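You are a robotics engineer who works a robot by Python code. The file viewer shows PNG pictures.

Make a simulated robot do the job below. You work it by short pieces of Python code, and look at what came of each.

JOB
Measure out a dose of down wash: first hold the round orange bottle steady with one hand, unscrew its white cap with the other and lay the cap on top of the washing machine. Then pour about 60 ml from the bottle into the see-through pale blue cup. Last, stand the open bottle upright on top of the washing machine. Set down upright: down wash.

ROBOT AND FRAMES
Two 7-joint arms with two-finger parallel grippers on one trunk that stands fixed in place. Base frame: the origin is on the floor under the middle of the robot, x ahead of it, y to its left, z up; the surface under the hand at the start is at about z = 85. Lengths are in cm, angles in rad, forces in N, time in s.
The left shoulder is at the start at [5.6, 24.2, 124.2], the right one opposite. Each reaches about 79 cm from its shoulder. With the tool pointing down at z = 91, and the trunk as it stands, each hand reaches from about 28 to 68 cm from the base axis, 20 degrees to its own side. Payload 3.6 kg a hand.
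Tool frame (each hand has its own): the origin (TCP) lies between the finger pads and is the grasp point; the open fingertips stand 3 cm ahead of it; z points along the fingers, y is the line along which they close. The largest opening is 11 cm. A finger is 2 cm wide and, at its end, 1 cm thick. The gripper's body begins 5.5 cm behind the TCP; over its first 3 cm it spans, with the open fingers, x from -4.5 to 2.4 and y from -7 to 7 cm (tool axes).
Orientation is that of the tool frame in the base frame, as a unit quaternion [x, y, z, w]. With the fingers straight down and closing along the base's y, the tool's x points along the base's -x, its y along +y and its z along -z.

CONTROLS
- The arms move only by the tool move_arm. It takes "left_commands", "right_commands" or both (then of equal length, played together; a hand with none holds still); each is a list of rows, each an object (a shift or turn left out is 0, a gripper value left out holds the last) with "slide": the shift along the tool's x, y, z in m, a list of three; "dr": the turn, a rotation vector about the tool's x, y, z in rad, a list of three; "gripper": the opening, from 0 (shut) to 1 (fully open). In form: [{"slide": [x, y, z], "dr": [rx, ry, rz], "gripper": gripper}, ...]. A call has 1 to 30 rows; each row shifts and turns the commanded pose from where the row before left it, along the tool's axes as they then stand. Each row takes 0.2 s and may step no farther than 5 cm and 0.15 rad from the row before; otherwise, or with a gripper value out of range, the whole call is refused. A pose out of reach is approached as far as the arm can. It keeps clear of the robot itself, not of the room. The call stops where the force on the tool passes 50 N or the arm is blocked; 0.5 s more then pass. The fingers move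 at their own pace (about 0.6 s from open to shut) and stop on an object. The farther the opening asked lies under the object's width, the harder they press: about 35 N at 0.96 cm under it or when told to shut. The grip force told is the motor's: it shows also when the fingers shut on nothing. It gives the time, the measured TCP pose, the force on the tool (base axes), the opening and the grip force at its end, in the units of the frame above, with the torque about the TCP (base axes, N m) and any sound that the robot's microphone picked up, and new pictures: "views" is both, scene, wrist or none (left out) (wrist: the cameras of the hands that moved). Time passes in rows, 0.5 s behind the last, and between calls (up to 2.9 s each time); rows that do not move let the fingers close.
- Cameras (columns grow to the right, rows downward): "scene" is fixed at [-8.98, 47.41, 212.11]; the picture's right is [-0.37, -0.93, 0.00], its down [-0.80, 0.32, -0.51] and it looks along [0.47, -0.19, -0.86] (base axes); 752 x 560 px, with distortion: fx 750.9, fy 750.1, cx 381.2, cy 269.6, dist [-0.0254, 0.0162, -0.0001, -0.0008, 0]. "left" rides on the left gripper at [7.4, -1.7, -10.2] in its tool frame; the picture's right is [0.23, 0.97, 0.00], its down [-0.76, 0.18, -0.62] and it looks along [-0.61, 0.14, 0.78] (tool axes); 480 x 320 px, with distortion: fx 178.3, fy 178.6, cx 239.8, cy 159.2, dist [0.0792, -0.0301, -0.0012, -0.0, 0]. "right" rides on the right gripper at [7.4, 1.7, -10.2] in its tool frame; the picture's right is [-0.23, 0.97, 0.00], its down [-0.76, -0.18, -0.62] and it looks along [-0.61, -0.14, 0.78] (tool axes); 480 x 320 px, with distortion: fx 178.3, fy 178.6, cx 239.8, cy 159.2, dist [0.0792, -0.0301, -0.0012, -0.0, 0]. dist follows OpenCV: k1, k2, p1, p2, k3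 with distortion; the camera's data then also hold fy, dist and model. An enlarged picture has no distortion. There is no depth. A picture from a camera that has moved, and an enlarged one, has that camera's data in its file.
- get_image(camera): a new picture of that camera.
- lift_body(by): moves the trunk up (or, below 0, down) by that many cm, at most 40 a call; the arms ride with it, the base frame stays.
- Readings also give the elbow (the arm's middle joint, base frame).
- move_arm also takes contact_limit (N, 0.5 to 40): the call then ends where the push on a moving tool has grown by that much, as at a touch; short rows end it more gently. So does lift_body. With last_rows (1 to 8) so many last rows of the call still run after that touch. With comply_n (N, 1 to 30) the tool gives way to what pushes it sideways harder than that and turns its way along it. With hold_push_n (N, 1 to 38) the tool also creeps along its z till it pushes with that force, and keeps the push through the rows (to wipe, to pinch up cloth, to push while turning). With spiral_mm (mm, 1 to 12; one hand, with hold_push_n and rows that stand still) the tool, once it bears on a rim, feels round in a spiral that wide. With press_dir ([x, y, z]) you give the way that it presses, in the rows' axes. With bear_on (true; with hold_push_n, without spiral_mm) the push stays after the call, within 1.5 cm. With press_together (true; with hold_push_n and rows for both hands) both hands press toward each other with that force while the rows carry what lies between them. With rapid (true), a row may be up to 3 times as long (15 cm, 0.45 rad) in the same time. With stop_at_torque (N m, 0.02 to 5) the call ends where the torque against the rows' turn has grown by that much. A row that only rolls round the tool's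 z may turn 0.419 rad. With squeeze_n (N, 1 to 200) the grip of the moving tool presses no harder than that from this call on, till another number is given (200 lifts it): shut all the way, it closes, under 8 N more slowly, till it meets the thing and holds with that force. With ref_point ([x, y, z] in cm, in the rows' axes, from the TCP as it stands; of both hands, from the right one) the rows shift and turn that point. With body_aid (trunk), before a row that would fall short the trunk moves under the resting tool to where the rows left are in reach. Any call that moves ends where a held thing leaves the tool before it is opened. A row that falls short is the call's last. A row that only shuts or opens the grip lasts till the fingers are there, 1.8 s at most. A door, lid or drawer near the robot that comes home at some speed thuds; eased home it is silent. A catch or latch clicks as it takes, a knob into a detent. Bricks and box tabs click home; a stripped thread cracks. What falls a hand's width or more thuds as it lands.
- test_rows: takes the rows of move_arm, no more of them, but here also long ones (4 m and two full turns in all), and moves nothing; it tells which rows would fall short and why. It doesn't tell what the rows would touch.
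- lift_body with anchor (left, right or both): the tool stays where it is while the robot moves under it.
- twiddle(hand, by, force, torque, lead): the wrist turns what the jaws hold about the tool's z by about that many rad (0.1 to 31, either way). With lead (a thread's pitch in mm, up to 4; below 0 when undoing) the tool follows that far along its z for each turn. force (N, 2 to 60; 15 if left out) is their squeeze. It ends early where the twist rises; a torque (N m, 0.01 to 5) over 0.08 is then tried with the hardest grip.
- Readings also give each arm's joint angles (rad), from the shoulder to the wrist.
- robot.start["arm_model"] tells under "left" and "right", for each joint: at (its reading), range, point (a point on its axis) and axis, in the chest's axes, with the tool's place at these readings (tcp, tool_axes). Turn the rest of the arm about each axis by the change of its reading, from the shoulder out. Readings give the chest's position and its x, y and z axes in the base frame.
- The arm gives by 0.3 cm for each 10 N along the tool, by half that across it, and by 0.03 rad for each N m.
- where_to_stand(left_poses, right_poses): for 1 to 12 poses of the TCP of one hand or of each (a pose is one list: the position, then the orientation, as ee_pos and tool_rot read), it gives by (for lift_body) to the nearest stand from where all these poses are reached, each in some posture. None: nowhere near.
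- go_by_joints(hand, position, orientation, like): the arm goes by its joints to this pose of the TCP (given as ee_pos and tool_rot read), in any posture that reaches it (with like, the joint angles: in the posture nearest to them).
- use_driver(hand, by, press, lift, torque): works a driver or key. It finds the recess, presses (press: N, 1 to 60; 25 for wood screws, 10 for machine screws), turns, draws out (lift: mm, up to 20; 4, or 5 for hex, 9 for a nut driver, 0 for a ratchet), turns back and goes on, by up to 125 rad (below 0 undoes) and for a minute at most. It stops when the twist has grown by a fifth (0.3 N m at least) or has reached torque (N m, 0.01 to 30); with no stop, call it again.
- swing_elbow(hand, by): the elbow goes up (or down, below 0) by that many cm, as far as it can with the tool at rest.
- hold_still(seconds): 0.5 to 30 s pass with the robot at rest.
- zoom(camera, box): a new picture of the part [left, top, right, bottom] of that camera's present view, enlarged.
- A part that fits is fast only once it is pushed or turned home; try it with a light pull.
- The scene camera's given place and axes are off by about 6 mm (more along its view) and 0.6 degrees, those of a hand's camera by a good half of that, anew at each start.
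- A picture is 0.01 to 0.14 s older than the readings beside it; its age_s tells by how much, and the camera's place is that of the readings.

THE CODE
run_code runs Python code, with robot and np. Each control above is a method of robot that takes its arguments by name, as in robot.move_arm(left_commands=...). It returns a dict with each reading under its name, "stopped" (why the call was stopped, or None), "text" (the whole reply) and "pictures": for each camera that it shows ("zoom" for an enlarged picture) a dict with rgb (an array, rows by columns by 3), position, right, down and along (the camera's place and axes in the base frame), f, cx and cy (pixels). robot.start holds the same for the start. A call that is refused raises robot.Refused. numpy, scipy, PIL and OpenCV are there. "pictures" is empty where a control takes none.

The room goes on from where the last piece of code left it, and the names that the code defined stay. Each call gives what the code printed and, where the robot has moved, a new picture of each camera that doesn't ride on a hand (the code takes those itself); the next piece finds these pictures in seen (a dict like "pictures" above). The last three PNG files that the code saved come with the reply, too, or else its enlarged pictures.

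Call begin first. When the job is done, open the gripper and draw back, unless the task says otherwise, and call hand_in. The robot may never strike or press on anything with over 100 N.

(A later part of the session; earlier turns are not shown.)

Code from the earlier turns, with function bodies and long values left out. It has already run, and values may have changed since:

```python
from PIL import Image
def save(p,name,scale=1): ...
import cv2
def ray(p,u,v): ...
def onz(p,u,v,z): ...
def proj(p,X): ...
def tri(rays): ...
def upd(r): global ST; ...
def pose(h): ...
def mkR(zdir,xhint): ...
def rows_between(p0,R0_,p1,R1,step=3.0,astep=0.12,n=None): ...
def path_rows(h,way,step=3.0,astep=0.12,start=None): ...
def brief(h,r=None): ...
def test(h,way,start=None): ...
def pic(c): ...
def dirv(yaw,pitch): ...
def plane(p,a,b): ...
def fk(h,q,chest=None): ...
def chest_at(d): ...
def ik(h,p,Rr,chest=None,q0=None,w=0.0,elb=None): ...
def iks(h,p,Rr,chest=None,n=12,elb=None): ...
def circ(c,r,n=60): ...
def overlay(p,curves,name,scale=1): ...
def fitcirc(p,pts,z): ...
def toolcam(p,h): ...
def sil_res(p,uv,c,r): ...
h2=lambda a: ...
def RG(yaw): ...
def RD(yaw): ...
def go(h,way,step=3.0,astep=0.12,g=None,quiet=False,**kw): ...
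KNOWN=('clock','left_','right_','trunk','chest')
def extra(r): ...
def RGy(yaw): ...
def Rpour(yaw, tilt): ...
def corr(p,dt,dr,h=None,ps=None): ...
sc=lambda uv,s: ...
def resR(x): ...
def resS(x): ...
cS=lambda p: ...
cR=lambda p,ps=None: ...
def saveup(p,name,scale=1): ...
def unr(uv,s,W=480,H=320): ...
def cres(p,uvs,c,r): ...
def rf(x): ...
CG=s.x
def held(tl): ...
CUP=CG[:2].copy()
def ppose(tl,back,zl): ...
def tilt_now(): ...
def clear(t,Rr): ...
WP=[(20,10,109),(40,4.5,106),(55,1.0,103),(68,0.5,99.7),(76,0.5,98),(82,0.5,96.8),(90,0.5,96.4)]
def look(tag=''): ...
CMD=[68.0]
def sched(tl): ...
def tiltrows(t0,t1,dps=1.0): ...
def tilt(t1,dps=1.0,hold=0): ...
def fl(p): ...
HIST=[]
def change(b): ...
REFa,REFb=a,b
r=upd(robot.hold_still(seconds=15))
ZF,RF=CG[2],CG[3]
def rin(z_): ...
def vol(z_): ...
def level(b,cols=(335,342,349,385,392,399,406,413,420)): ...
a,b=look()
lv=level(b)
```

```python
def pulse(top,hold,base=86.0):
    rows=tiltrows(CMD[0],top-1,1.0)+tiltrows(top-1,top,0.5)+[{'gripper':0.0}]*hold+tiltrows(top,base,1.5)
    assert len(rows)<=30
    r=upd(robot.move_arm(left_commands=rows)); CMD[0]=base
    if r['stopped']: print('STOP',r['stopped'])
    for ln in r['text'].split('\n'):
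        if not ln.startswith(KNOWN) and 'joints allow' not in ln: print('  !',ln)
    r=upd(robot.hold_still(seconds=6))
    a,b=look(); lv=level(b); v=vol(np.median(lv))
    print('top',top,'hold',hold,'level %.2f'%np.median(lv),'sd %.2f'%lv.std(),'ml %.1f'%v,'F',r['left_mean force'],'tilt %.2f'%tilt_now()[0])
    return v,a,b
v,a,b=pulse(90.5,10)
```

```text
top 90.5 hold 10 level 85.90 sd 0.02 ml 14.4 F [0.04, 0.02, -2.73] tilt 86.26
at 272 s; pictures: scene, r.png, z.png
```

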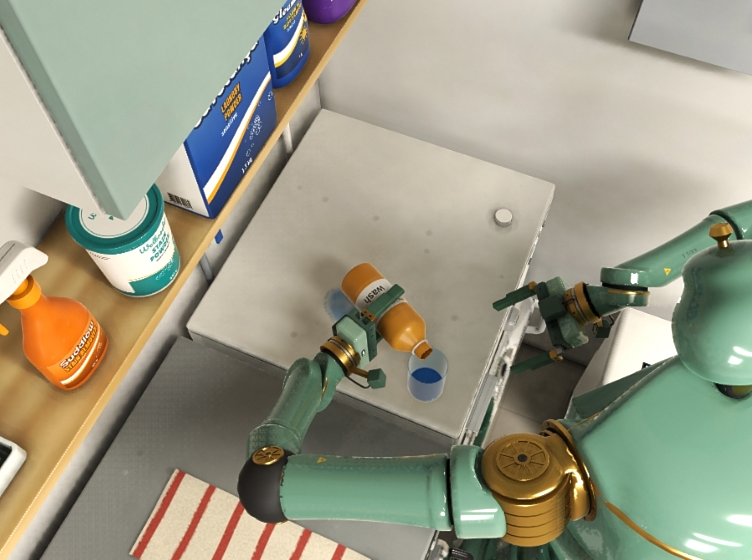

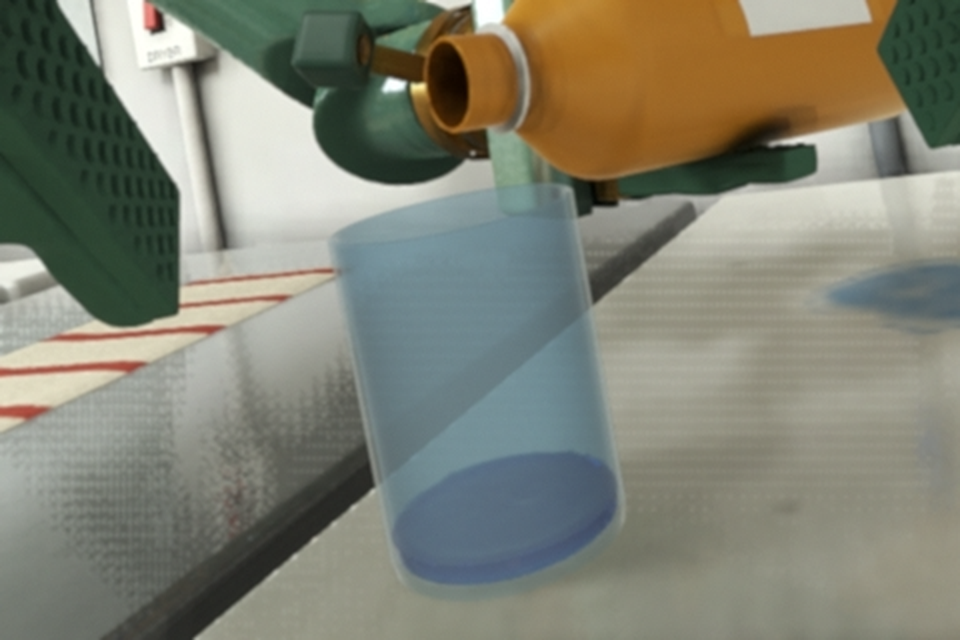

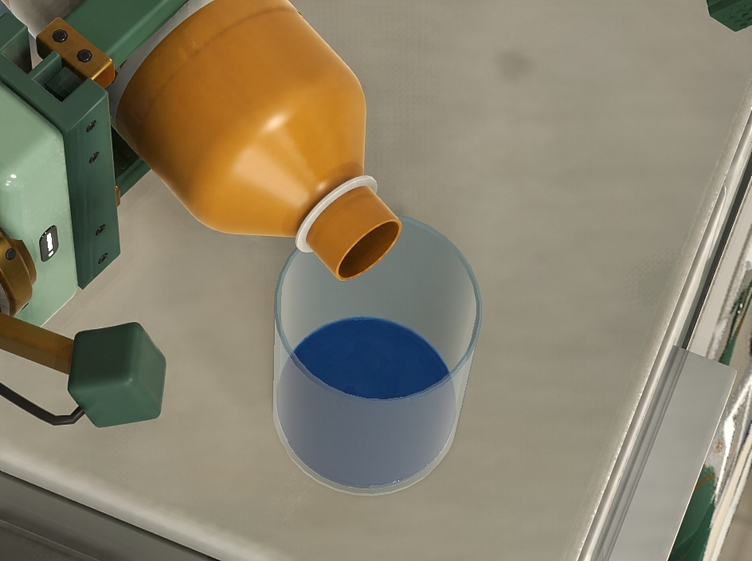

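```python
top=90.5; LOG=[]
for i in range(8):
    top=round(top+0.4,2); v,a,b=pulse(top,10); LOG.append((top,v))
    if v>36: break
```

```text
top 90.9 hold 10 level 85.91 sd 0.02 ml 14.4 F [-0.1, -0.04, -2.85] tilt 86.34
top 91.3 hold 10 level 85.90 sd 0.02 ml 14.4 F [0.08, 0.01, -2.82] tilt 86.28
top 91.7 hold 10 level 85.90 sd 0.02 ml 14.4 F [0.0, -0.02, -2.75] tilt 86.04
top 92.1 hold 10 level 86.64 sd 0.01 ml 37.4 F [0.02, 0.0, -2.7] tilt 86.34
at 315 s; pictures: scene, r.png, z.png
```

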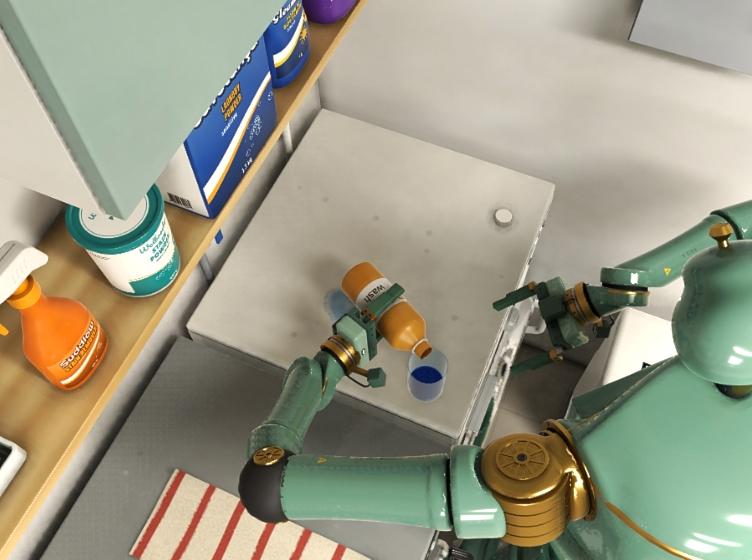

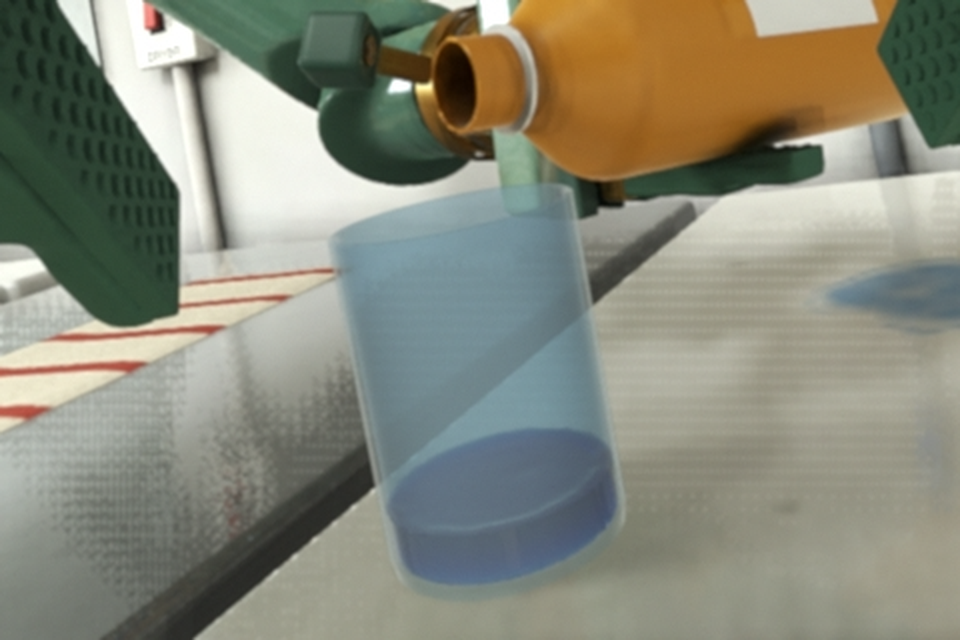

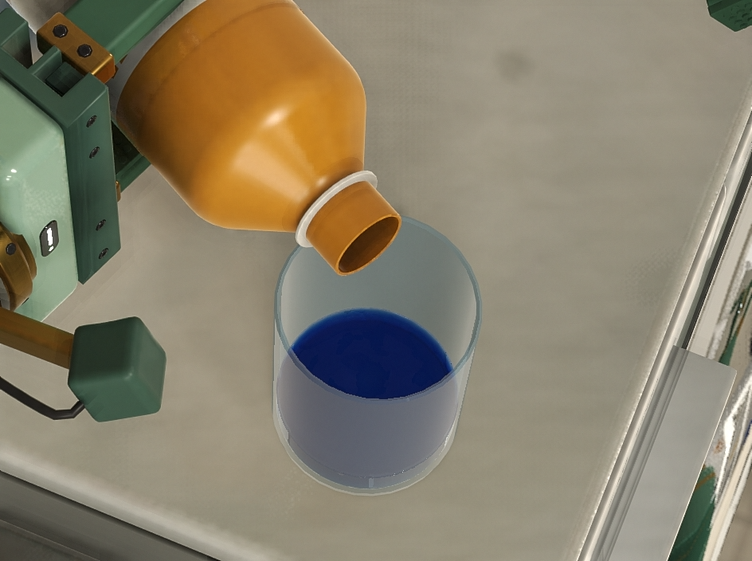

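```python
W=[]
for i in range(2):
    r=upd(robot.hold_still(seconds=30)); W.append(r['left_mean force'][2])
print(W,'poured g',(2.995+np.mean(W))/9.81*1000)
def side(zl,name='r.png'):
    p=robot.zoom(camera='right',box=[212,48,292,101])['pictures']['zoom']
    pc=corr(cR(p),np.zeros(3),CG[7:10])
    arc=lambda z_:circ([*CUP,z_],rin(z_),120)
    overlay(pc,[arc(ZF)[::1],arc(zl)],name,2); Image.open(name).rotate(180).save(name); saveup(p,'r2.png',2); return p
p_=side(86.64)
```

```text
[-2.57, -2.62] poured g 40.77471967380228
at 375 s; pictures: scene, r.png, r2.png
```

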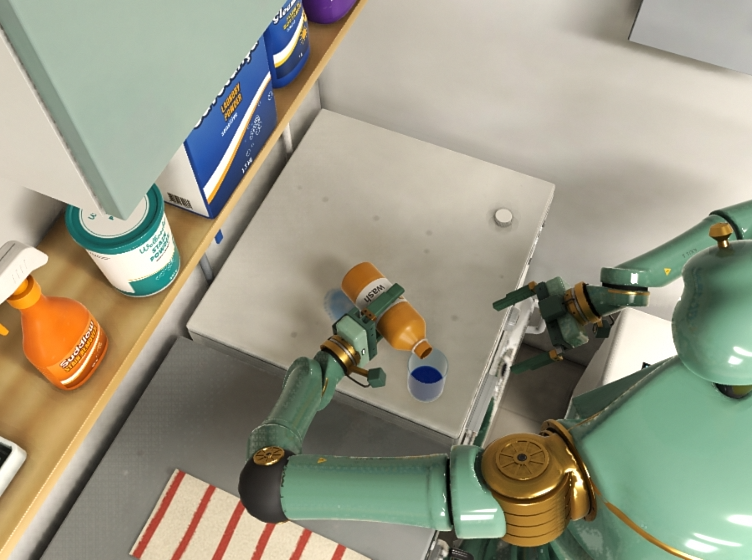

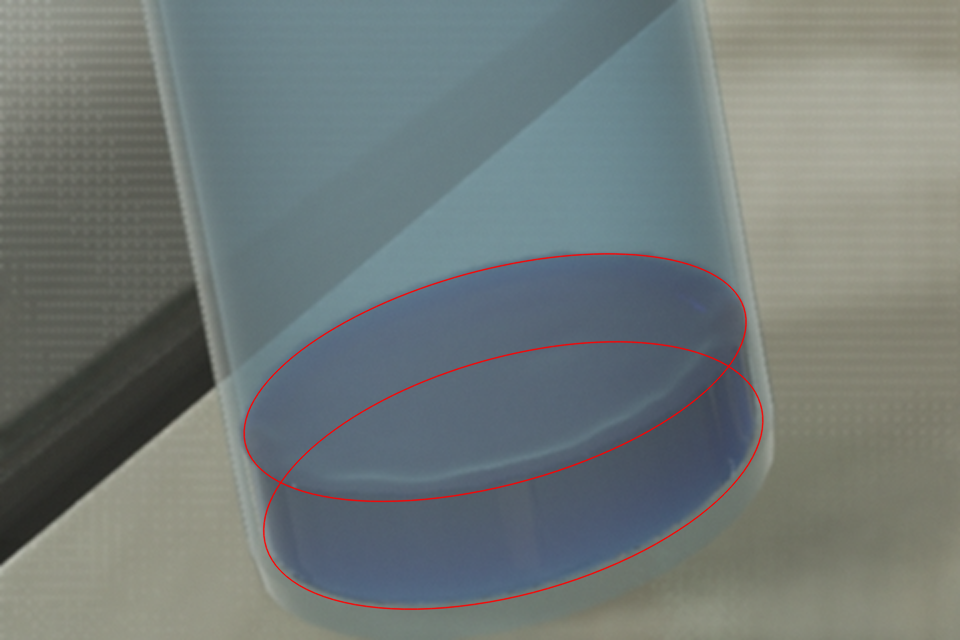

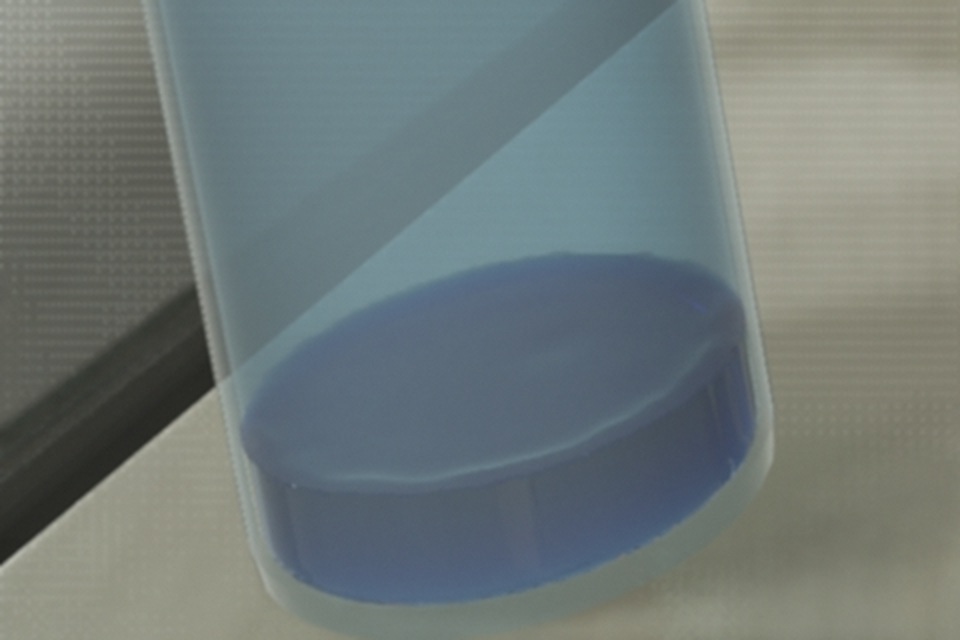

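```python
top=92.7; v0=v
for i in range(9):
    top=round(top+0.3,2); v,a,b=pulse(top,8,base=87.0); LOG.append((top,v))
    if v>v0+2: break
```

```text
top 93.0 hold 8 level 87.24 sd 0.03 ml 56.3 F [0.05, -0.01, -2.47] tilt 87.32
at 385 s; pictures: scene, r.png, z.png
```

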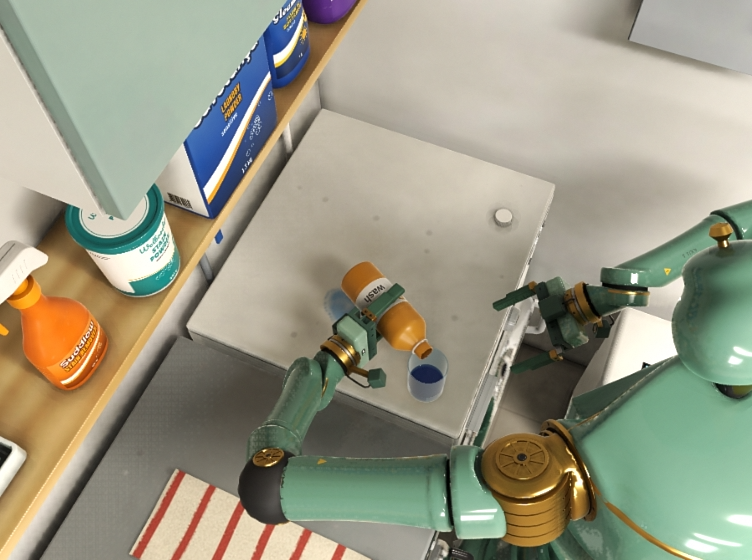

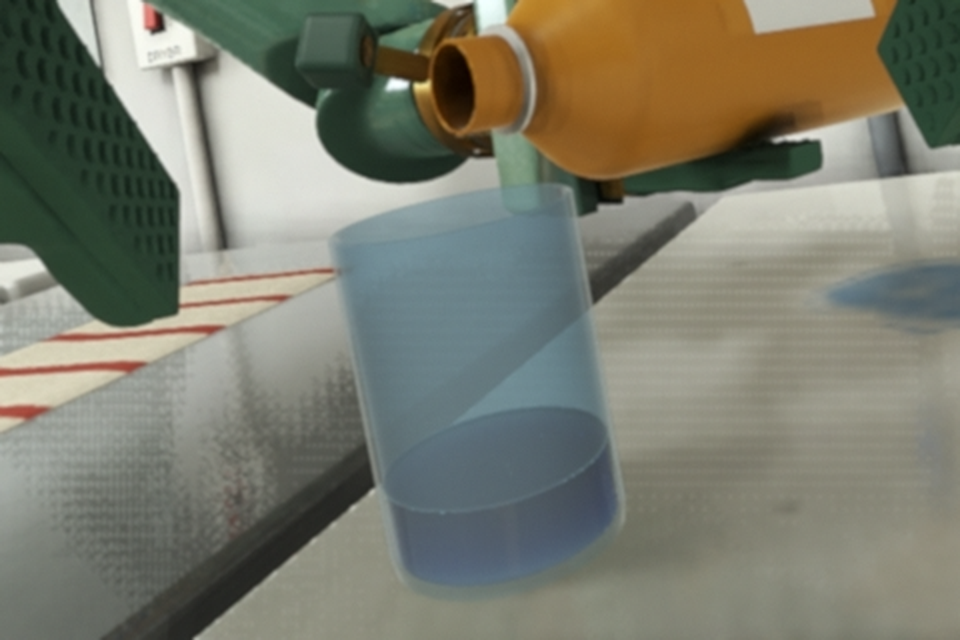

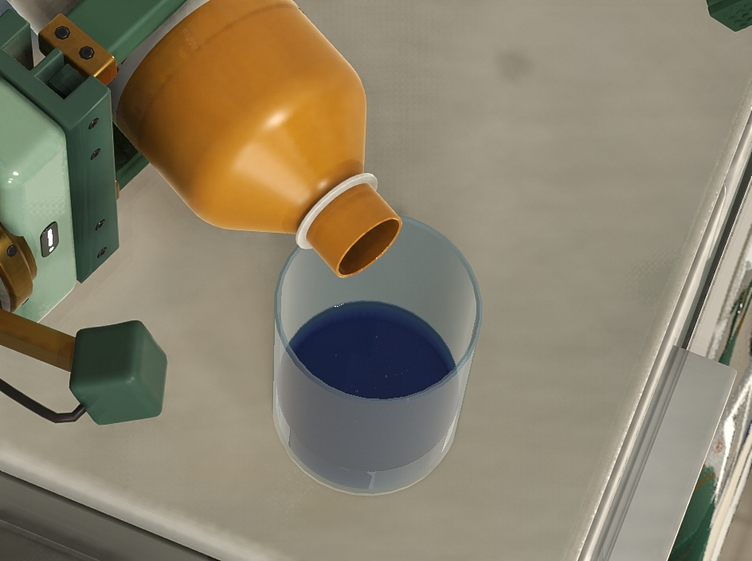

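```python
W=[]
for i in range(3):
    r=upd(robot.hold_still(seconds=30)); W.append(r['left_mean force'][2])
print(W,'poured g',(2.995+np.mean(W))/9.81*1000)
a,b=look(); lv=level(b); print(lv,vol(np.median(lv)))
p_=side(87.36)
```

```text
[-2.4, -2.36, -2.41] poured g 61.67176350662589
[87.145 87.189 87.243 87.239 87.247 87.247 87.231 87.248 87.239] 56.13297894977226
at 475 s; pictures: scene, z.png, r.png, r2.png
```

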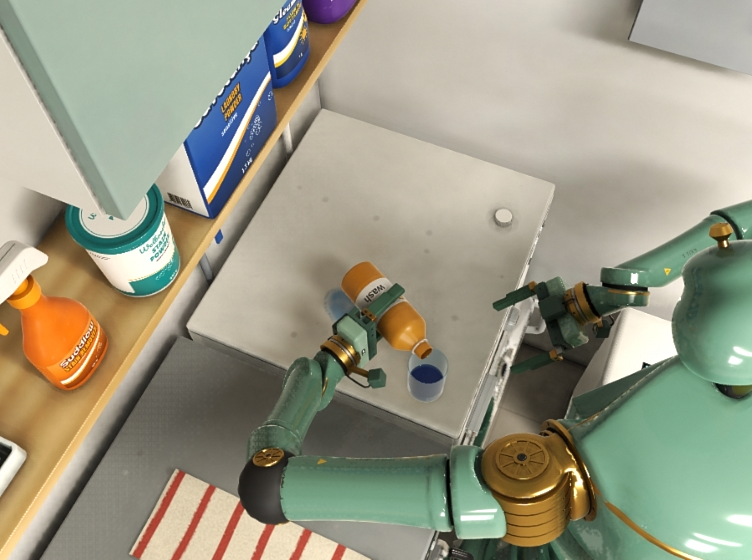

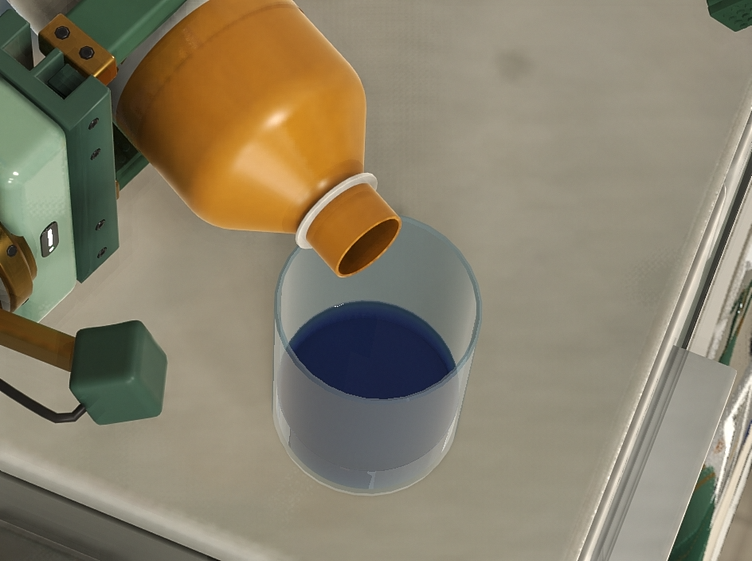

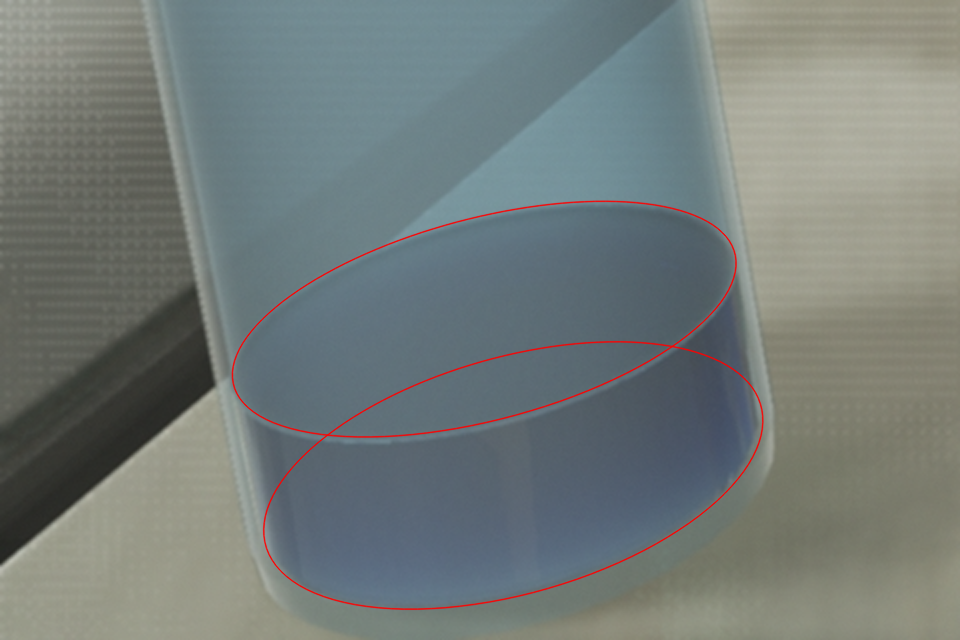

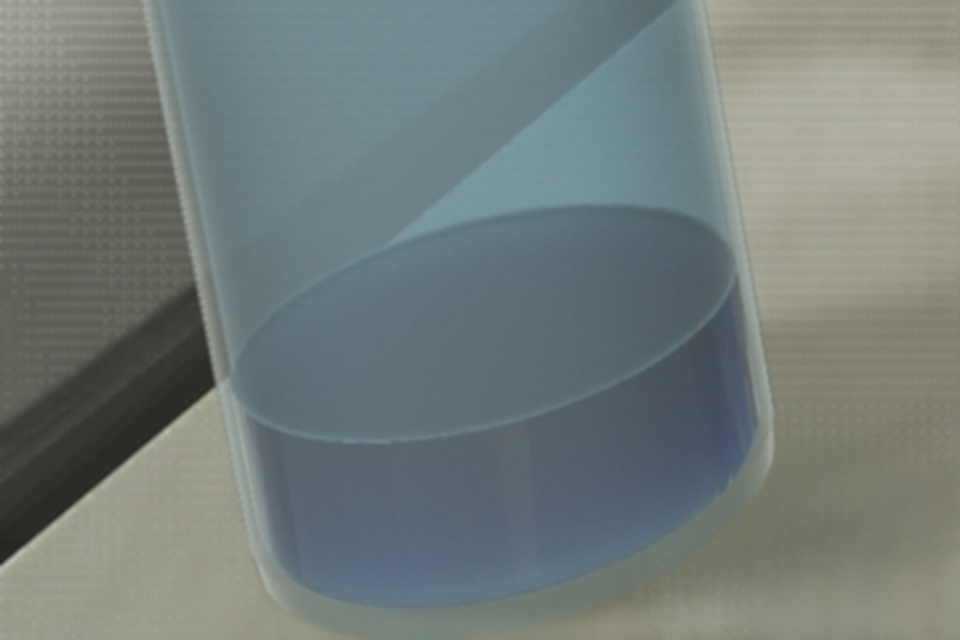

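```python
tilt(76,1.0,3); tilt(68,1.5)
rows=path_rows('left',[ppose(*w_) for w_ in WP[2::-1]]+[([51,25,101],RGy(-75))],step=0.8,astep=0.05,start=sched(68))
for x in rows: x['gripper']=0.0
for i in range(0,len(rows),30):
    r=upd(robot.move_arm(left_commands=rows[i:i+30]))
    if r['stopped']: break
brief('left',r); extra(r)
save(pic('left'),'l.png',2)
test('left',[([58,16,98],RGy(-70)),([58,16,94.2],RGy(-70)),([54,27,97],RGy(-70))])
```

```text
t 478.2 cmd 76 tilt 76.26 lip [36.034 22.007 97.614] F [0.3, -0.05, -2.11] gf 33.7
t 479.9 cmd 68 tilt 68.30 lip [36.23  21.802 99.372] F [0.6, 0.9, -2.0] gf 33.8
left t 485.3 pos [ 51.05  25.03 100.7 ] x [ 0.039 -0.168  0.985] z [ 0.243 -0.955 -0.172] w 6.88 gf 34.5 F [-0.8, 0.1, -1.9] T [0.0, 0.02, 0.02] 
   q [1.677, 0.988, -2.279, 1.429, -2.407, -1.136, 1.145] elb [24.64, 49.02, 122.28] stopped None
  ! left joints allow a turn about the tool's z of: [4.363, -1.92]
every row is in reach
at 485 s; pictures: scene, l.png
```

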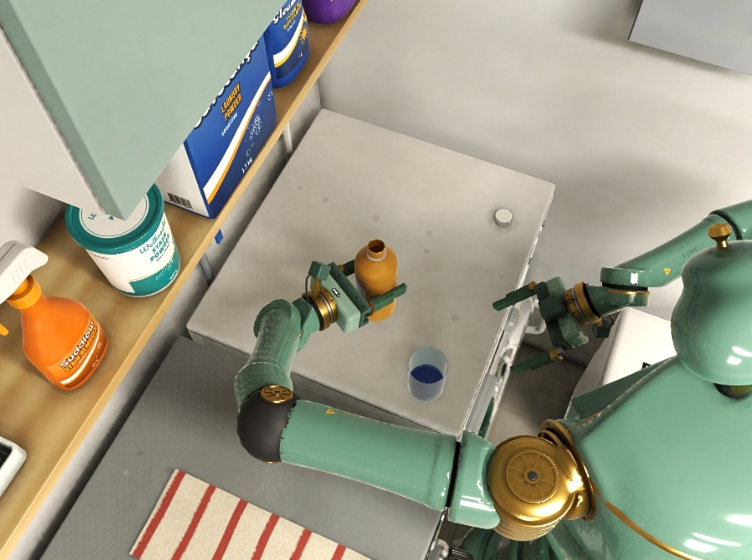

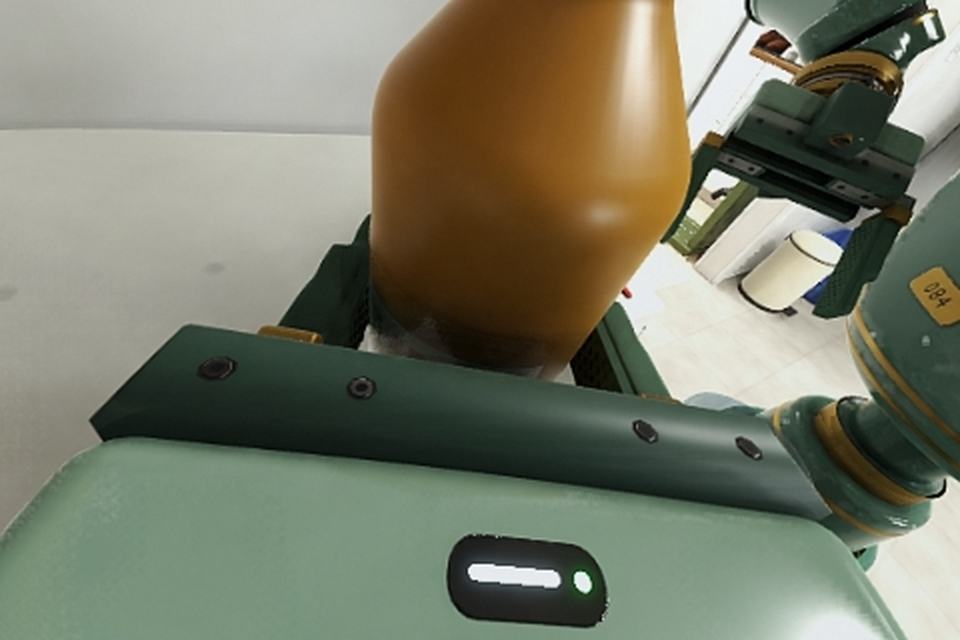

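```python
r=go('left',[([58,17,97.5],RGy(-65))],step=1.0,astep=0.05,g=0.0)
r=go('left',[([58,17,95.2],RGy(-65))],step=0.6,astep=0.05,g=0.0)
r=go('left',[([58,17,93.5],RGy(-65))],step=0.15,g=0.0,contact_limit=3.5)
r=upd(robot.hold_still(seconds=2)); print(r['left_mean force'],r['left_torque'],tilt_now()[0])
```

```text
left t 488.2 pos [58.02 16.97 97.38] x [ 0.072 -0.152  0.986] z [ 0.408 -0.898 -0.168] w 6.88 gf 33.6 F [-0.3, -0.9, -2.1] T [0.04, -0.02, 0.04] 
   q [1.504, 0.749, -2.124, 1.295, -2.241, -0.85, 0.927] elb [29.56, 43.6, 118.25] stopped None
  ! left joints allow a turn about the tool's z of: [4.189, -2.094]
left t 489.3 pos [58.07 17.15 95.2 ] x [ 0.069 -0.153  0.986] z [ 0.411 -0.896 -0.168] w 6.88 gf 34.4 F [0.2, 0.1, -1.3] T [-0.01, -0.01, 0.01] 
   q [1.445, 0.721, -2.11, 1.232, -2.227, -0.881, 0.909] elb [29.73, 42.9, 116.79] stopped None
  ! left joints allow a turn about the tool's z of: [4.189, -2.094]
left t 491.6 pos [57.99 16.9  94.39] x [ 0.068 -0.154  0.986] z [ 0.41  -0.896 -0.169] w 6.88 gf 34.4 F [0.3, -0.3, -1.9] T [-0.06, -0.02, 0.01] 
   q [1.424, 0.709, -2.105, 1.213, -2.222, -0.892, 0.902] elb [29.83, 42.76, 116.34] stopped stopped in row 9 (left hand): the force on the tool changed by as much as was asked; the commanded pose now lies on the row's line, as far along as the tool got
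  ! left joints allow a turn about the tool's z of: [4.189, -2.094]
  ! stopped in row 9 (left hand): the force on the tool changed by as much as was asked; the commanded pose now lies on the row's line, as far along as the tool got
[-0.18, -0.17, -1.95] [-0.02, -0.01, -0.03] 0.1048909445523559
at 494 s; pictures: scene
```

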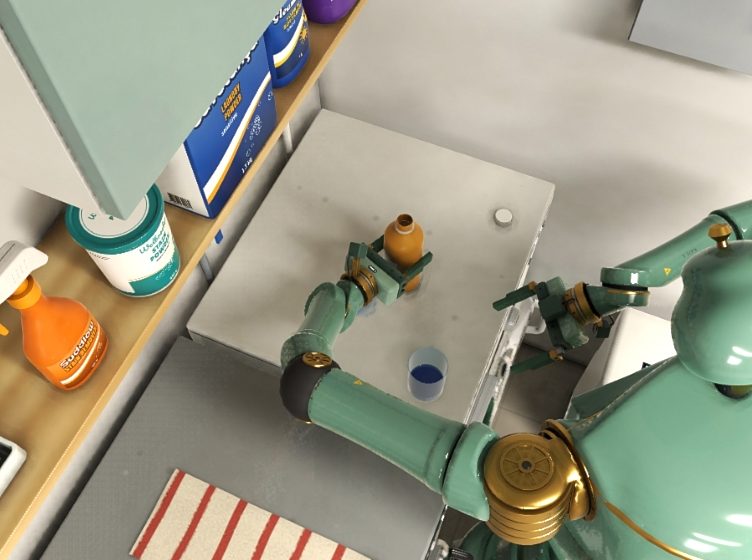

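```python
r=go('left',[(pose('left')[0]+[0,0,-0.1],None)],g=0.0,quiet=True)
r=upd(robot.hold_still(seconds=1.5)); print(r['left_mean force'],pose('left')[0])
r=upd(robot.move_arm(left_commands=[{'gripper':g} for g in (0.58,0.62,0.66,0.72,0.8,0.9,1.0,1.0)])); brief('left',r); extra(r)
p,Rr=pose('left')
r=go('left',[(p+Rr.apply([0,0,-11]),None)],step=1.2,g=1.0,contact_limit=5)
save(pic('left'),'l.png',2)
```

```text
! left joints allow a turn about the tool's z of: [4.189, -2.094]
[0.93, -0.14, 1.41] [57.88 16.95 94.42]
left t 498.8 pos [58.08 16.95 94.28] x [ 0.07  -0.147  0.987] z [ 0.409 -0.898 -0.163] w 11.01 gf 0.1 F [-0.9, -0.1, 0.6] T [0.02, 0.0, -0.01] 
   q [1.421, 0.709, -2.103, 1.208, -2.218, -0.901, 0.909] elb [30.15, 42.41, 116.37] stopped None
  ! left joints allow a turn about the tool's z of: [4.189, -2.094]
left t 503.6 pos [53.51 26.86 95.96] x [ 0.066 -0.156  0.986] z [ 0.413 -0.895 -0.169] w 11.01 gf 0.0 F [-0.7, 0.7, -1.1] T [-0.01, -0.01, -0.03] 
   q [1.492, 0.965, -2.178, 1.325, -2.295, -1.047, 0.993] elb [24.91, 48.29, 118.99] stopped None
  ! left joints allow a turn about the tool's z of: [4.189, -2.094]
at 504 s; pictures: scene, l.png
```

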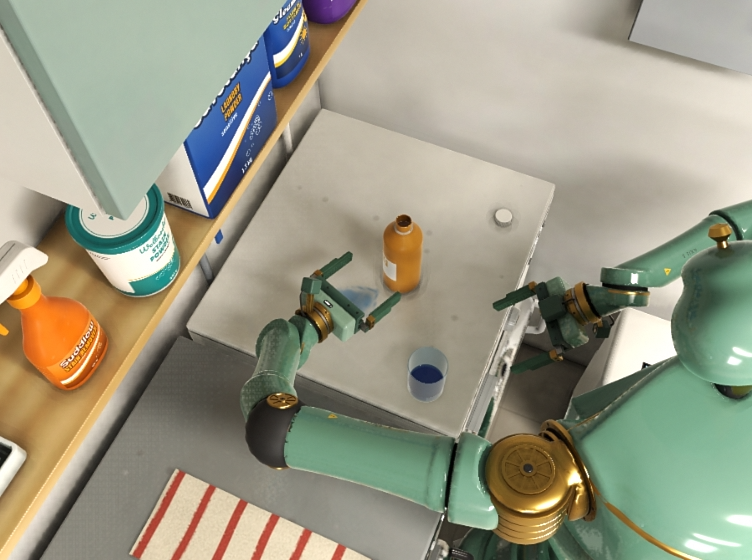

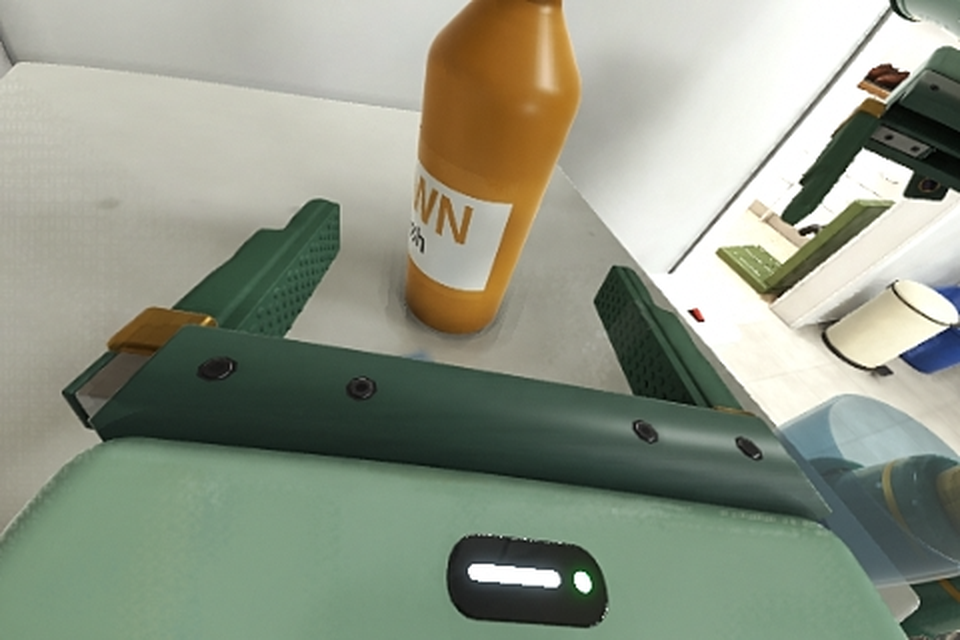

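```python
r=go('left',[([51,31,101],None),([47,34,108],None)],step=2,g=1.0)
r=go('right',[([35,-1,107],None)],step=2,g=1.0)
r=upd(robot.hold_still(seconds=2))
zf=robot.zoom(camera='scene',box=[290,180,570,430])['pictures']['zoom']; save(zf,'z2.png',1.4)
b=robot.zoom(camera='scene',box=[365,305,490,415])['pictures']['zoom']; save(b,'z.png'); print(vol(np.median(level(b))))
saveup(pic('right'),'r.png',2)
```

```text
left t 505.8 pos [ 47.18  33.96 107.99] x [ 0.066 -0.156  0.986] z [ 0.413 -0.895 -0.169] w 11.01 gf 0.1 F [0.0, 0.2, 0.3] T [0.03, 0.03, 0.03] 
   q [1.943, 1.391, -2.302, 1.66, -2.69, -1.04, 1.379] elb [13.83, 54.78, 124.16] stopped None
  ! left joints allow a turn about the tool's z of: [4.363, -1.571]
right t 507.5 pos [ 35.14  -0.98 107.03] x [-0.12  -0.564 -0.817] z [ 0.175  0.798 -0.577] w 10.97 gf 0.1 F [0.4, -0.3, 0.1] T [-0.01, -0.01, -0.03] 
   q [1.682, 0.798, -1.82, 2.377, -2.309, 0.569, -2.779] elb [29.69, -44.71, 123.31] stopped None
  ! right joints allow a turn about the tool's z of: [6.283, -1.047]
55.99638975092259
at 509 s; pictures: scene, z2.png, z.png, r.png
```

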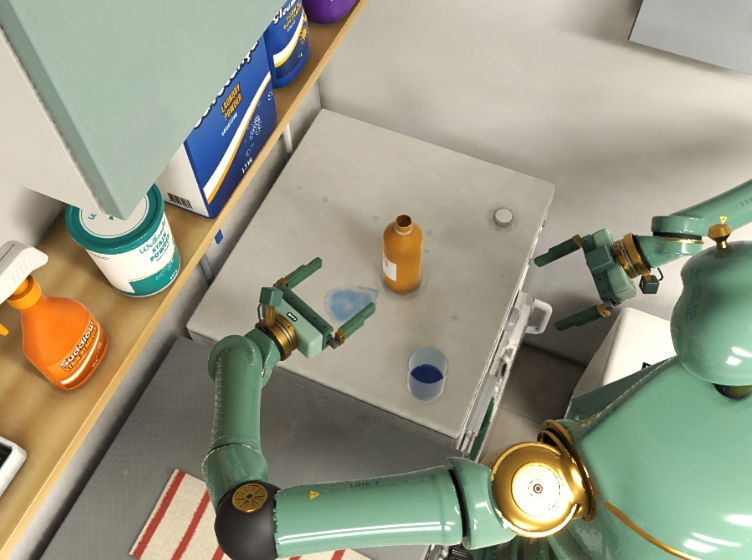

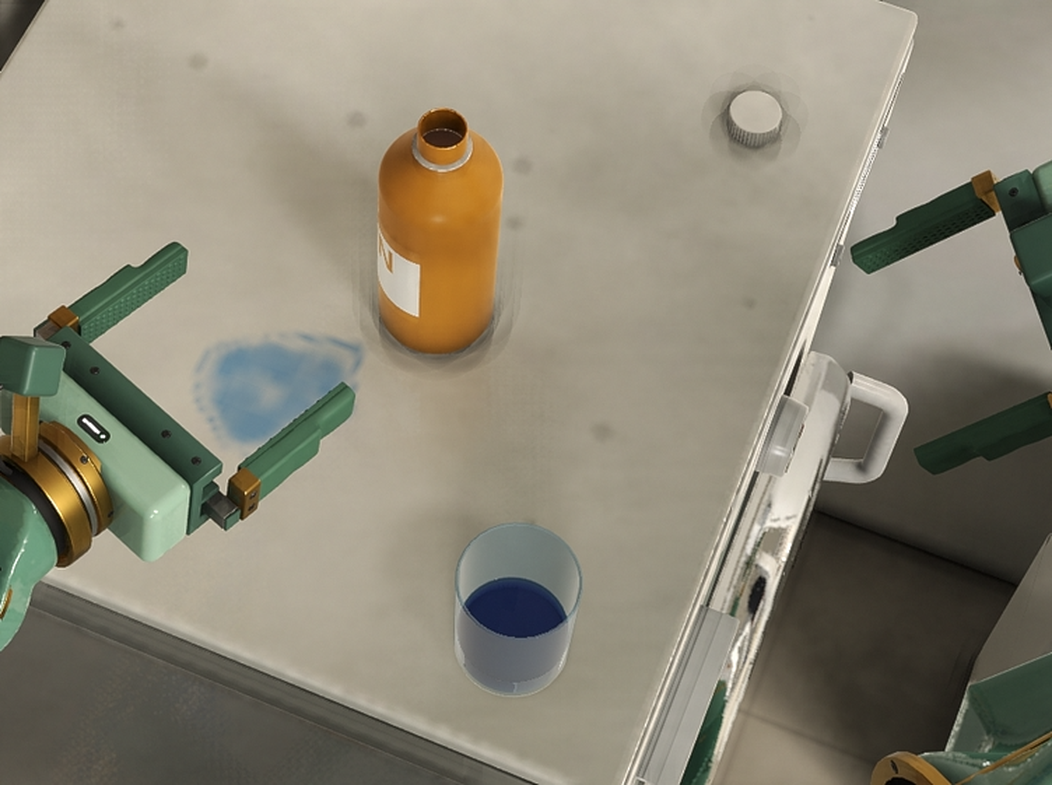

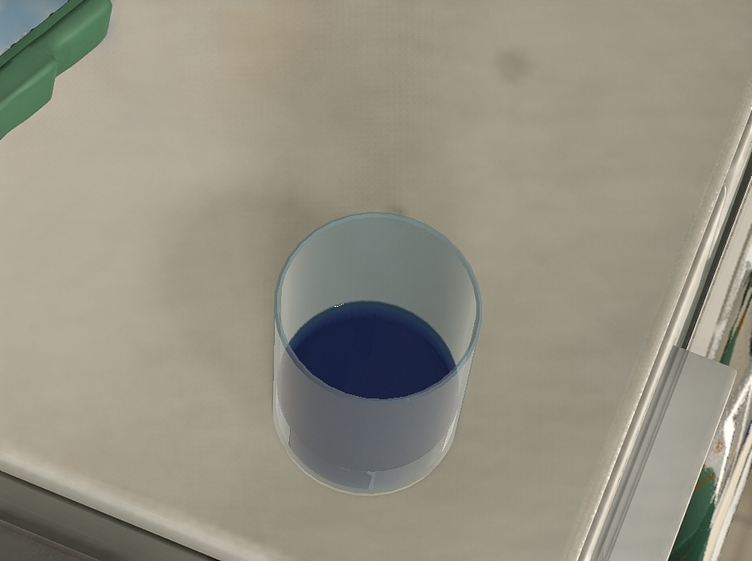

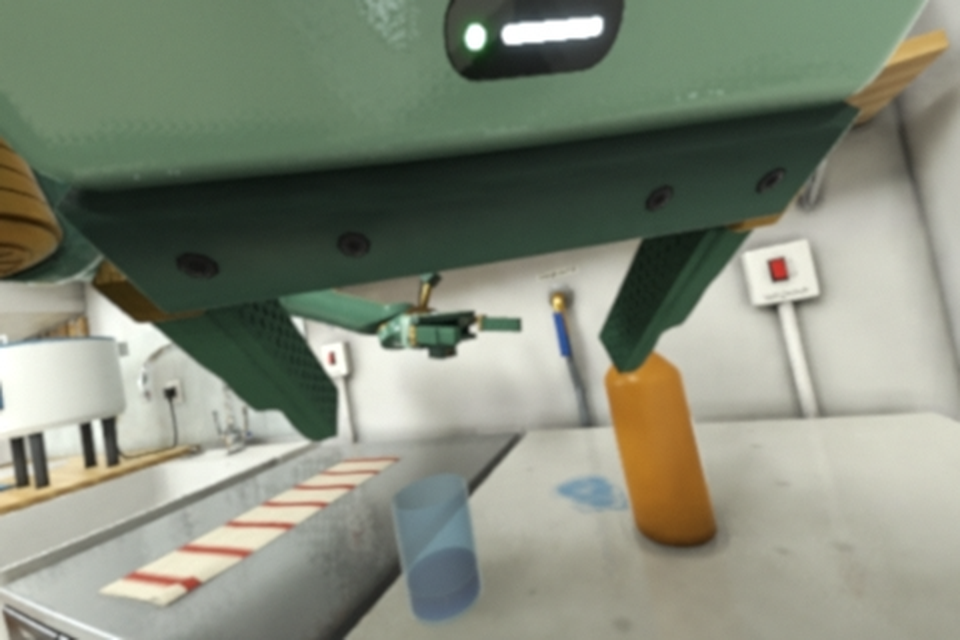

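Request:
hand_in()

```text
Handed in.
```

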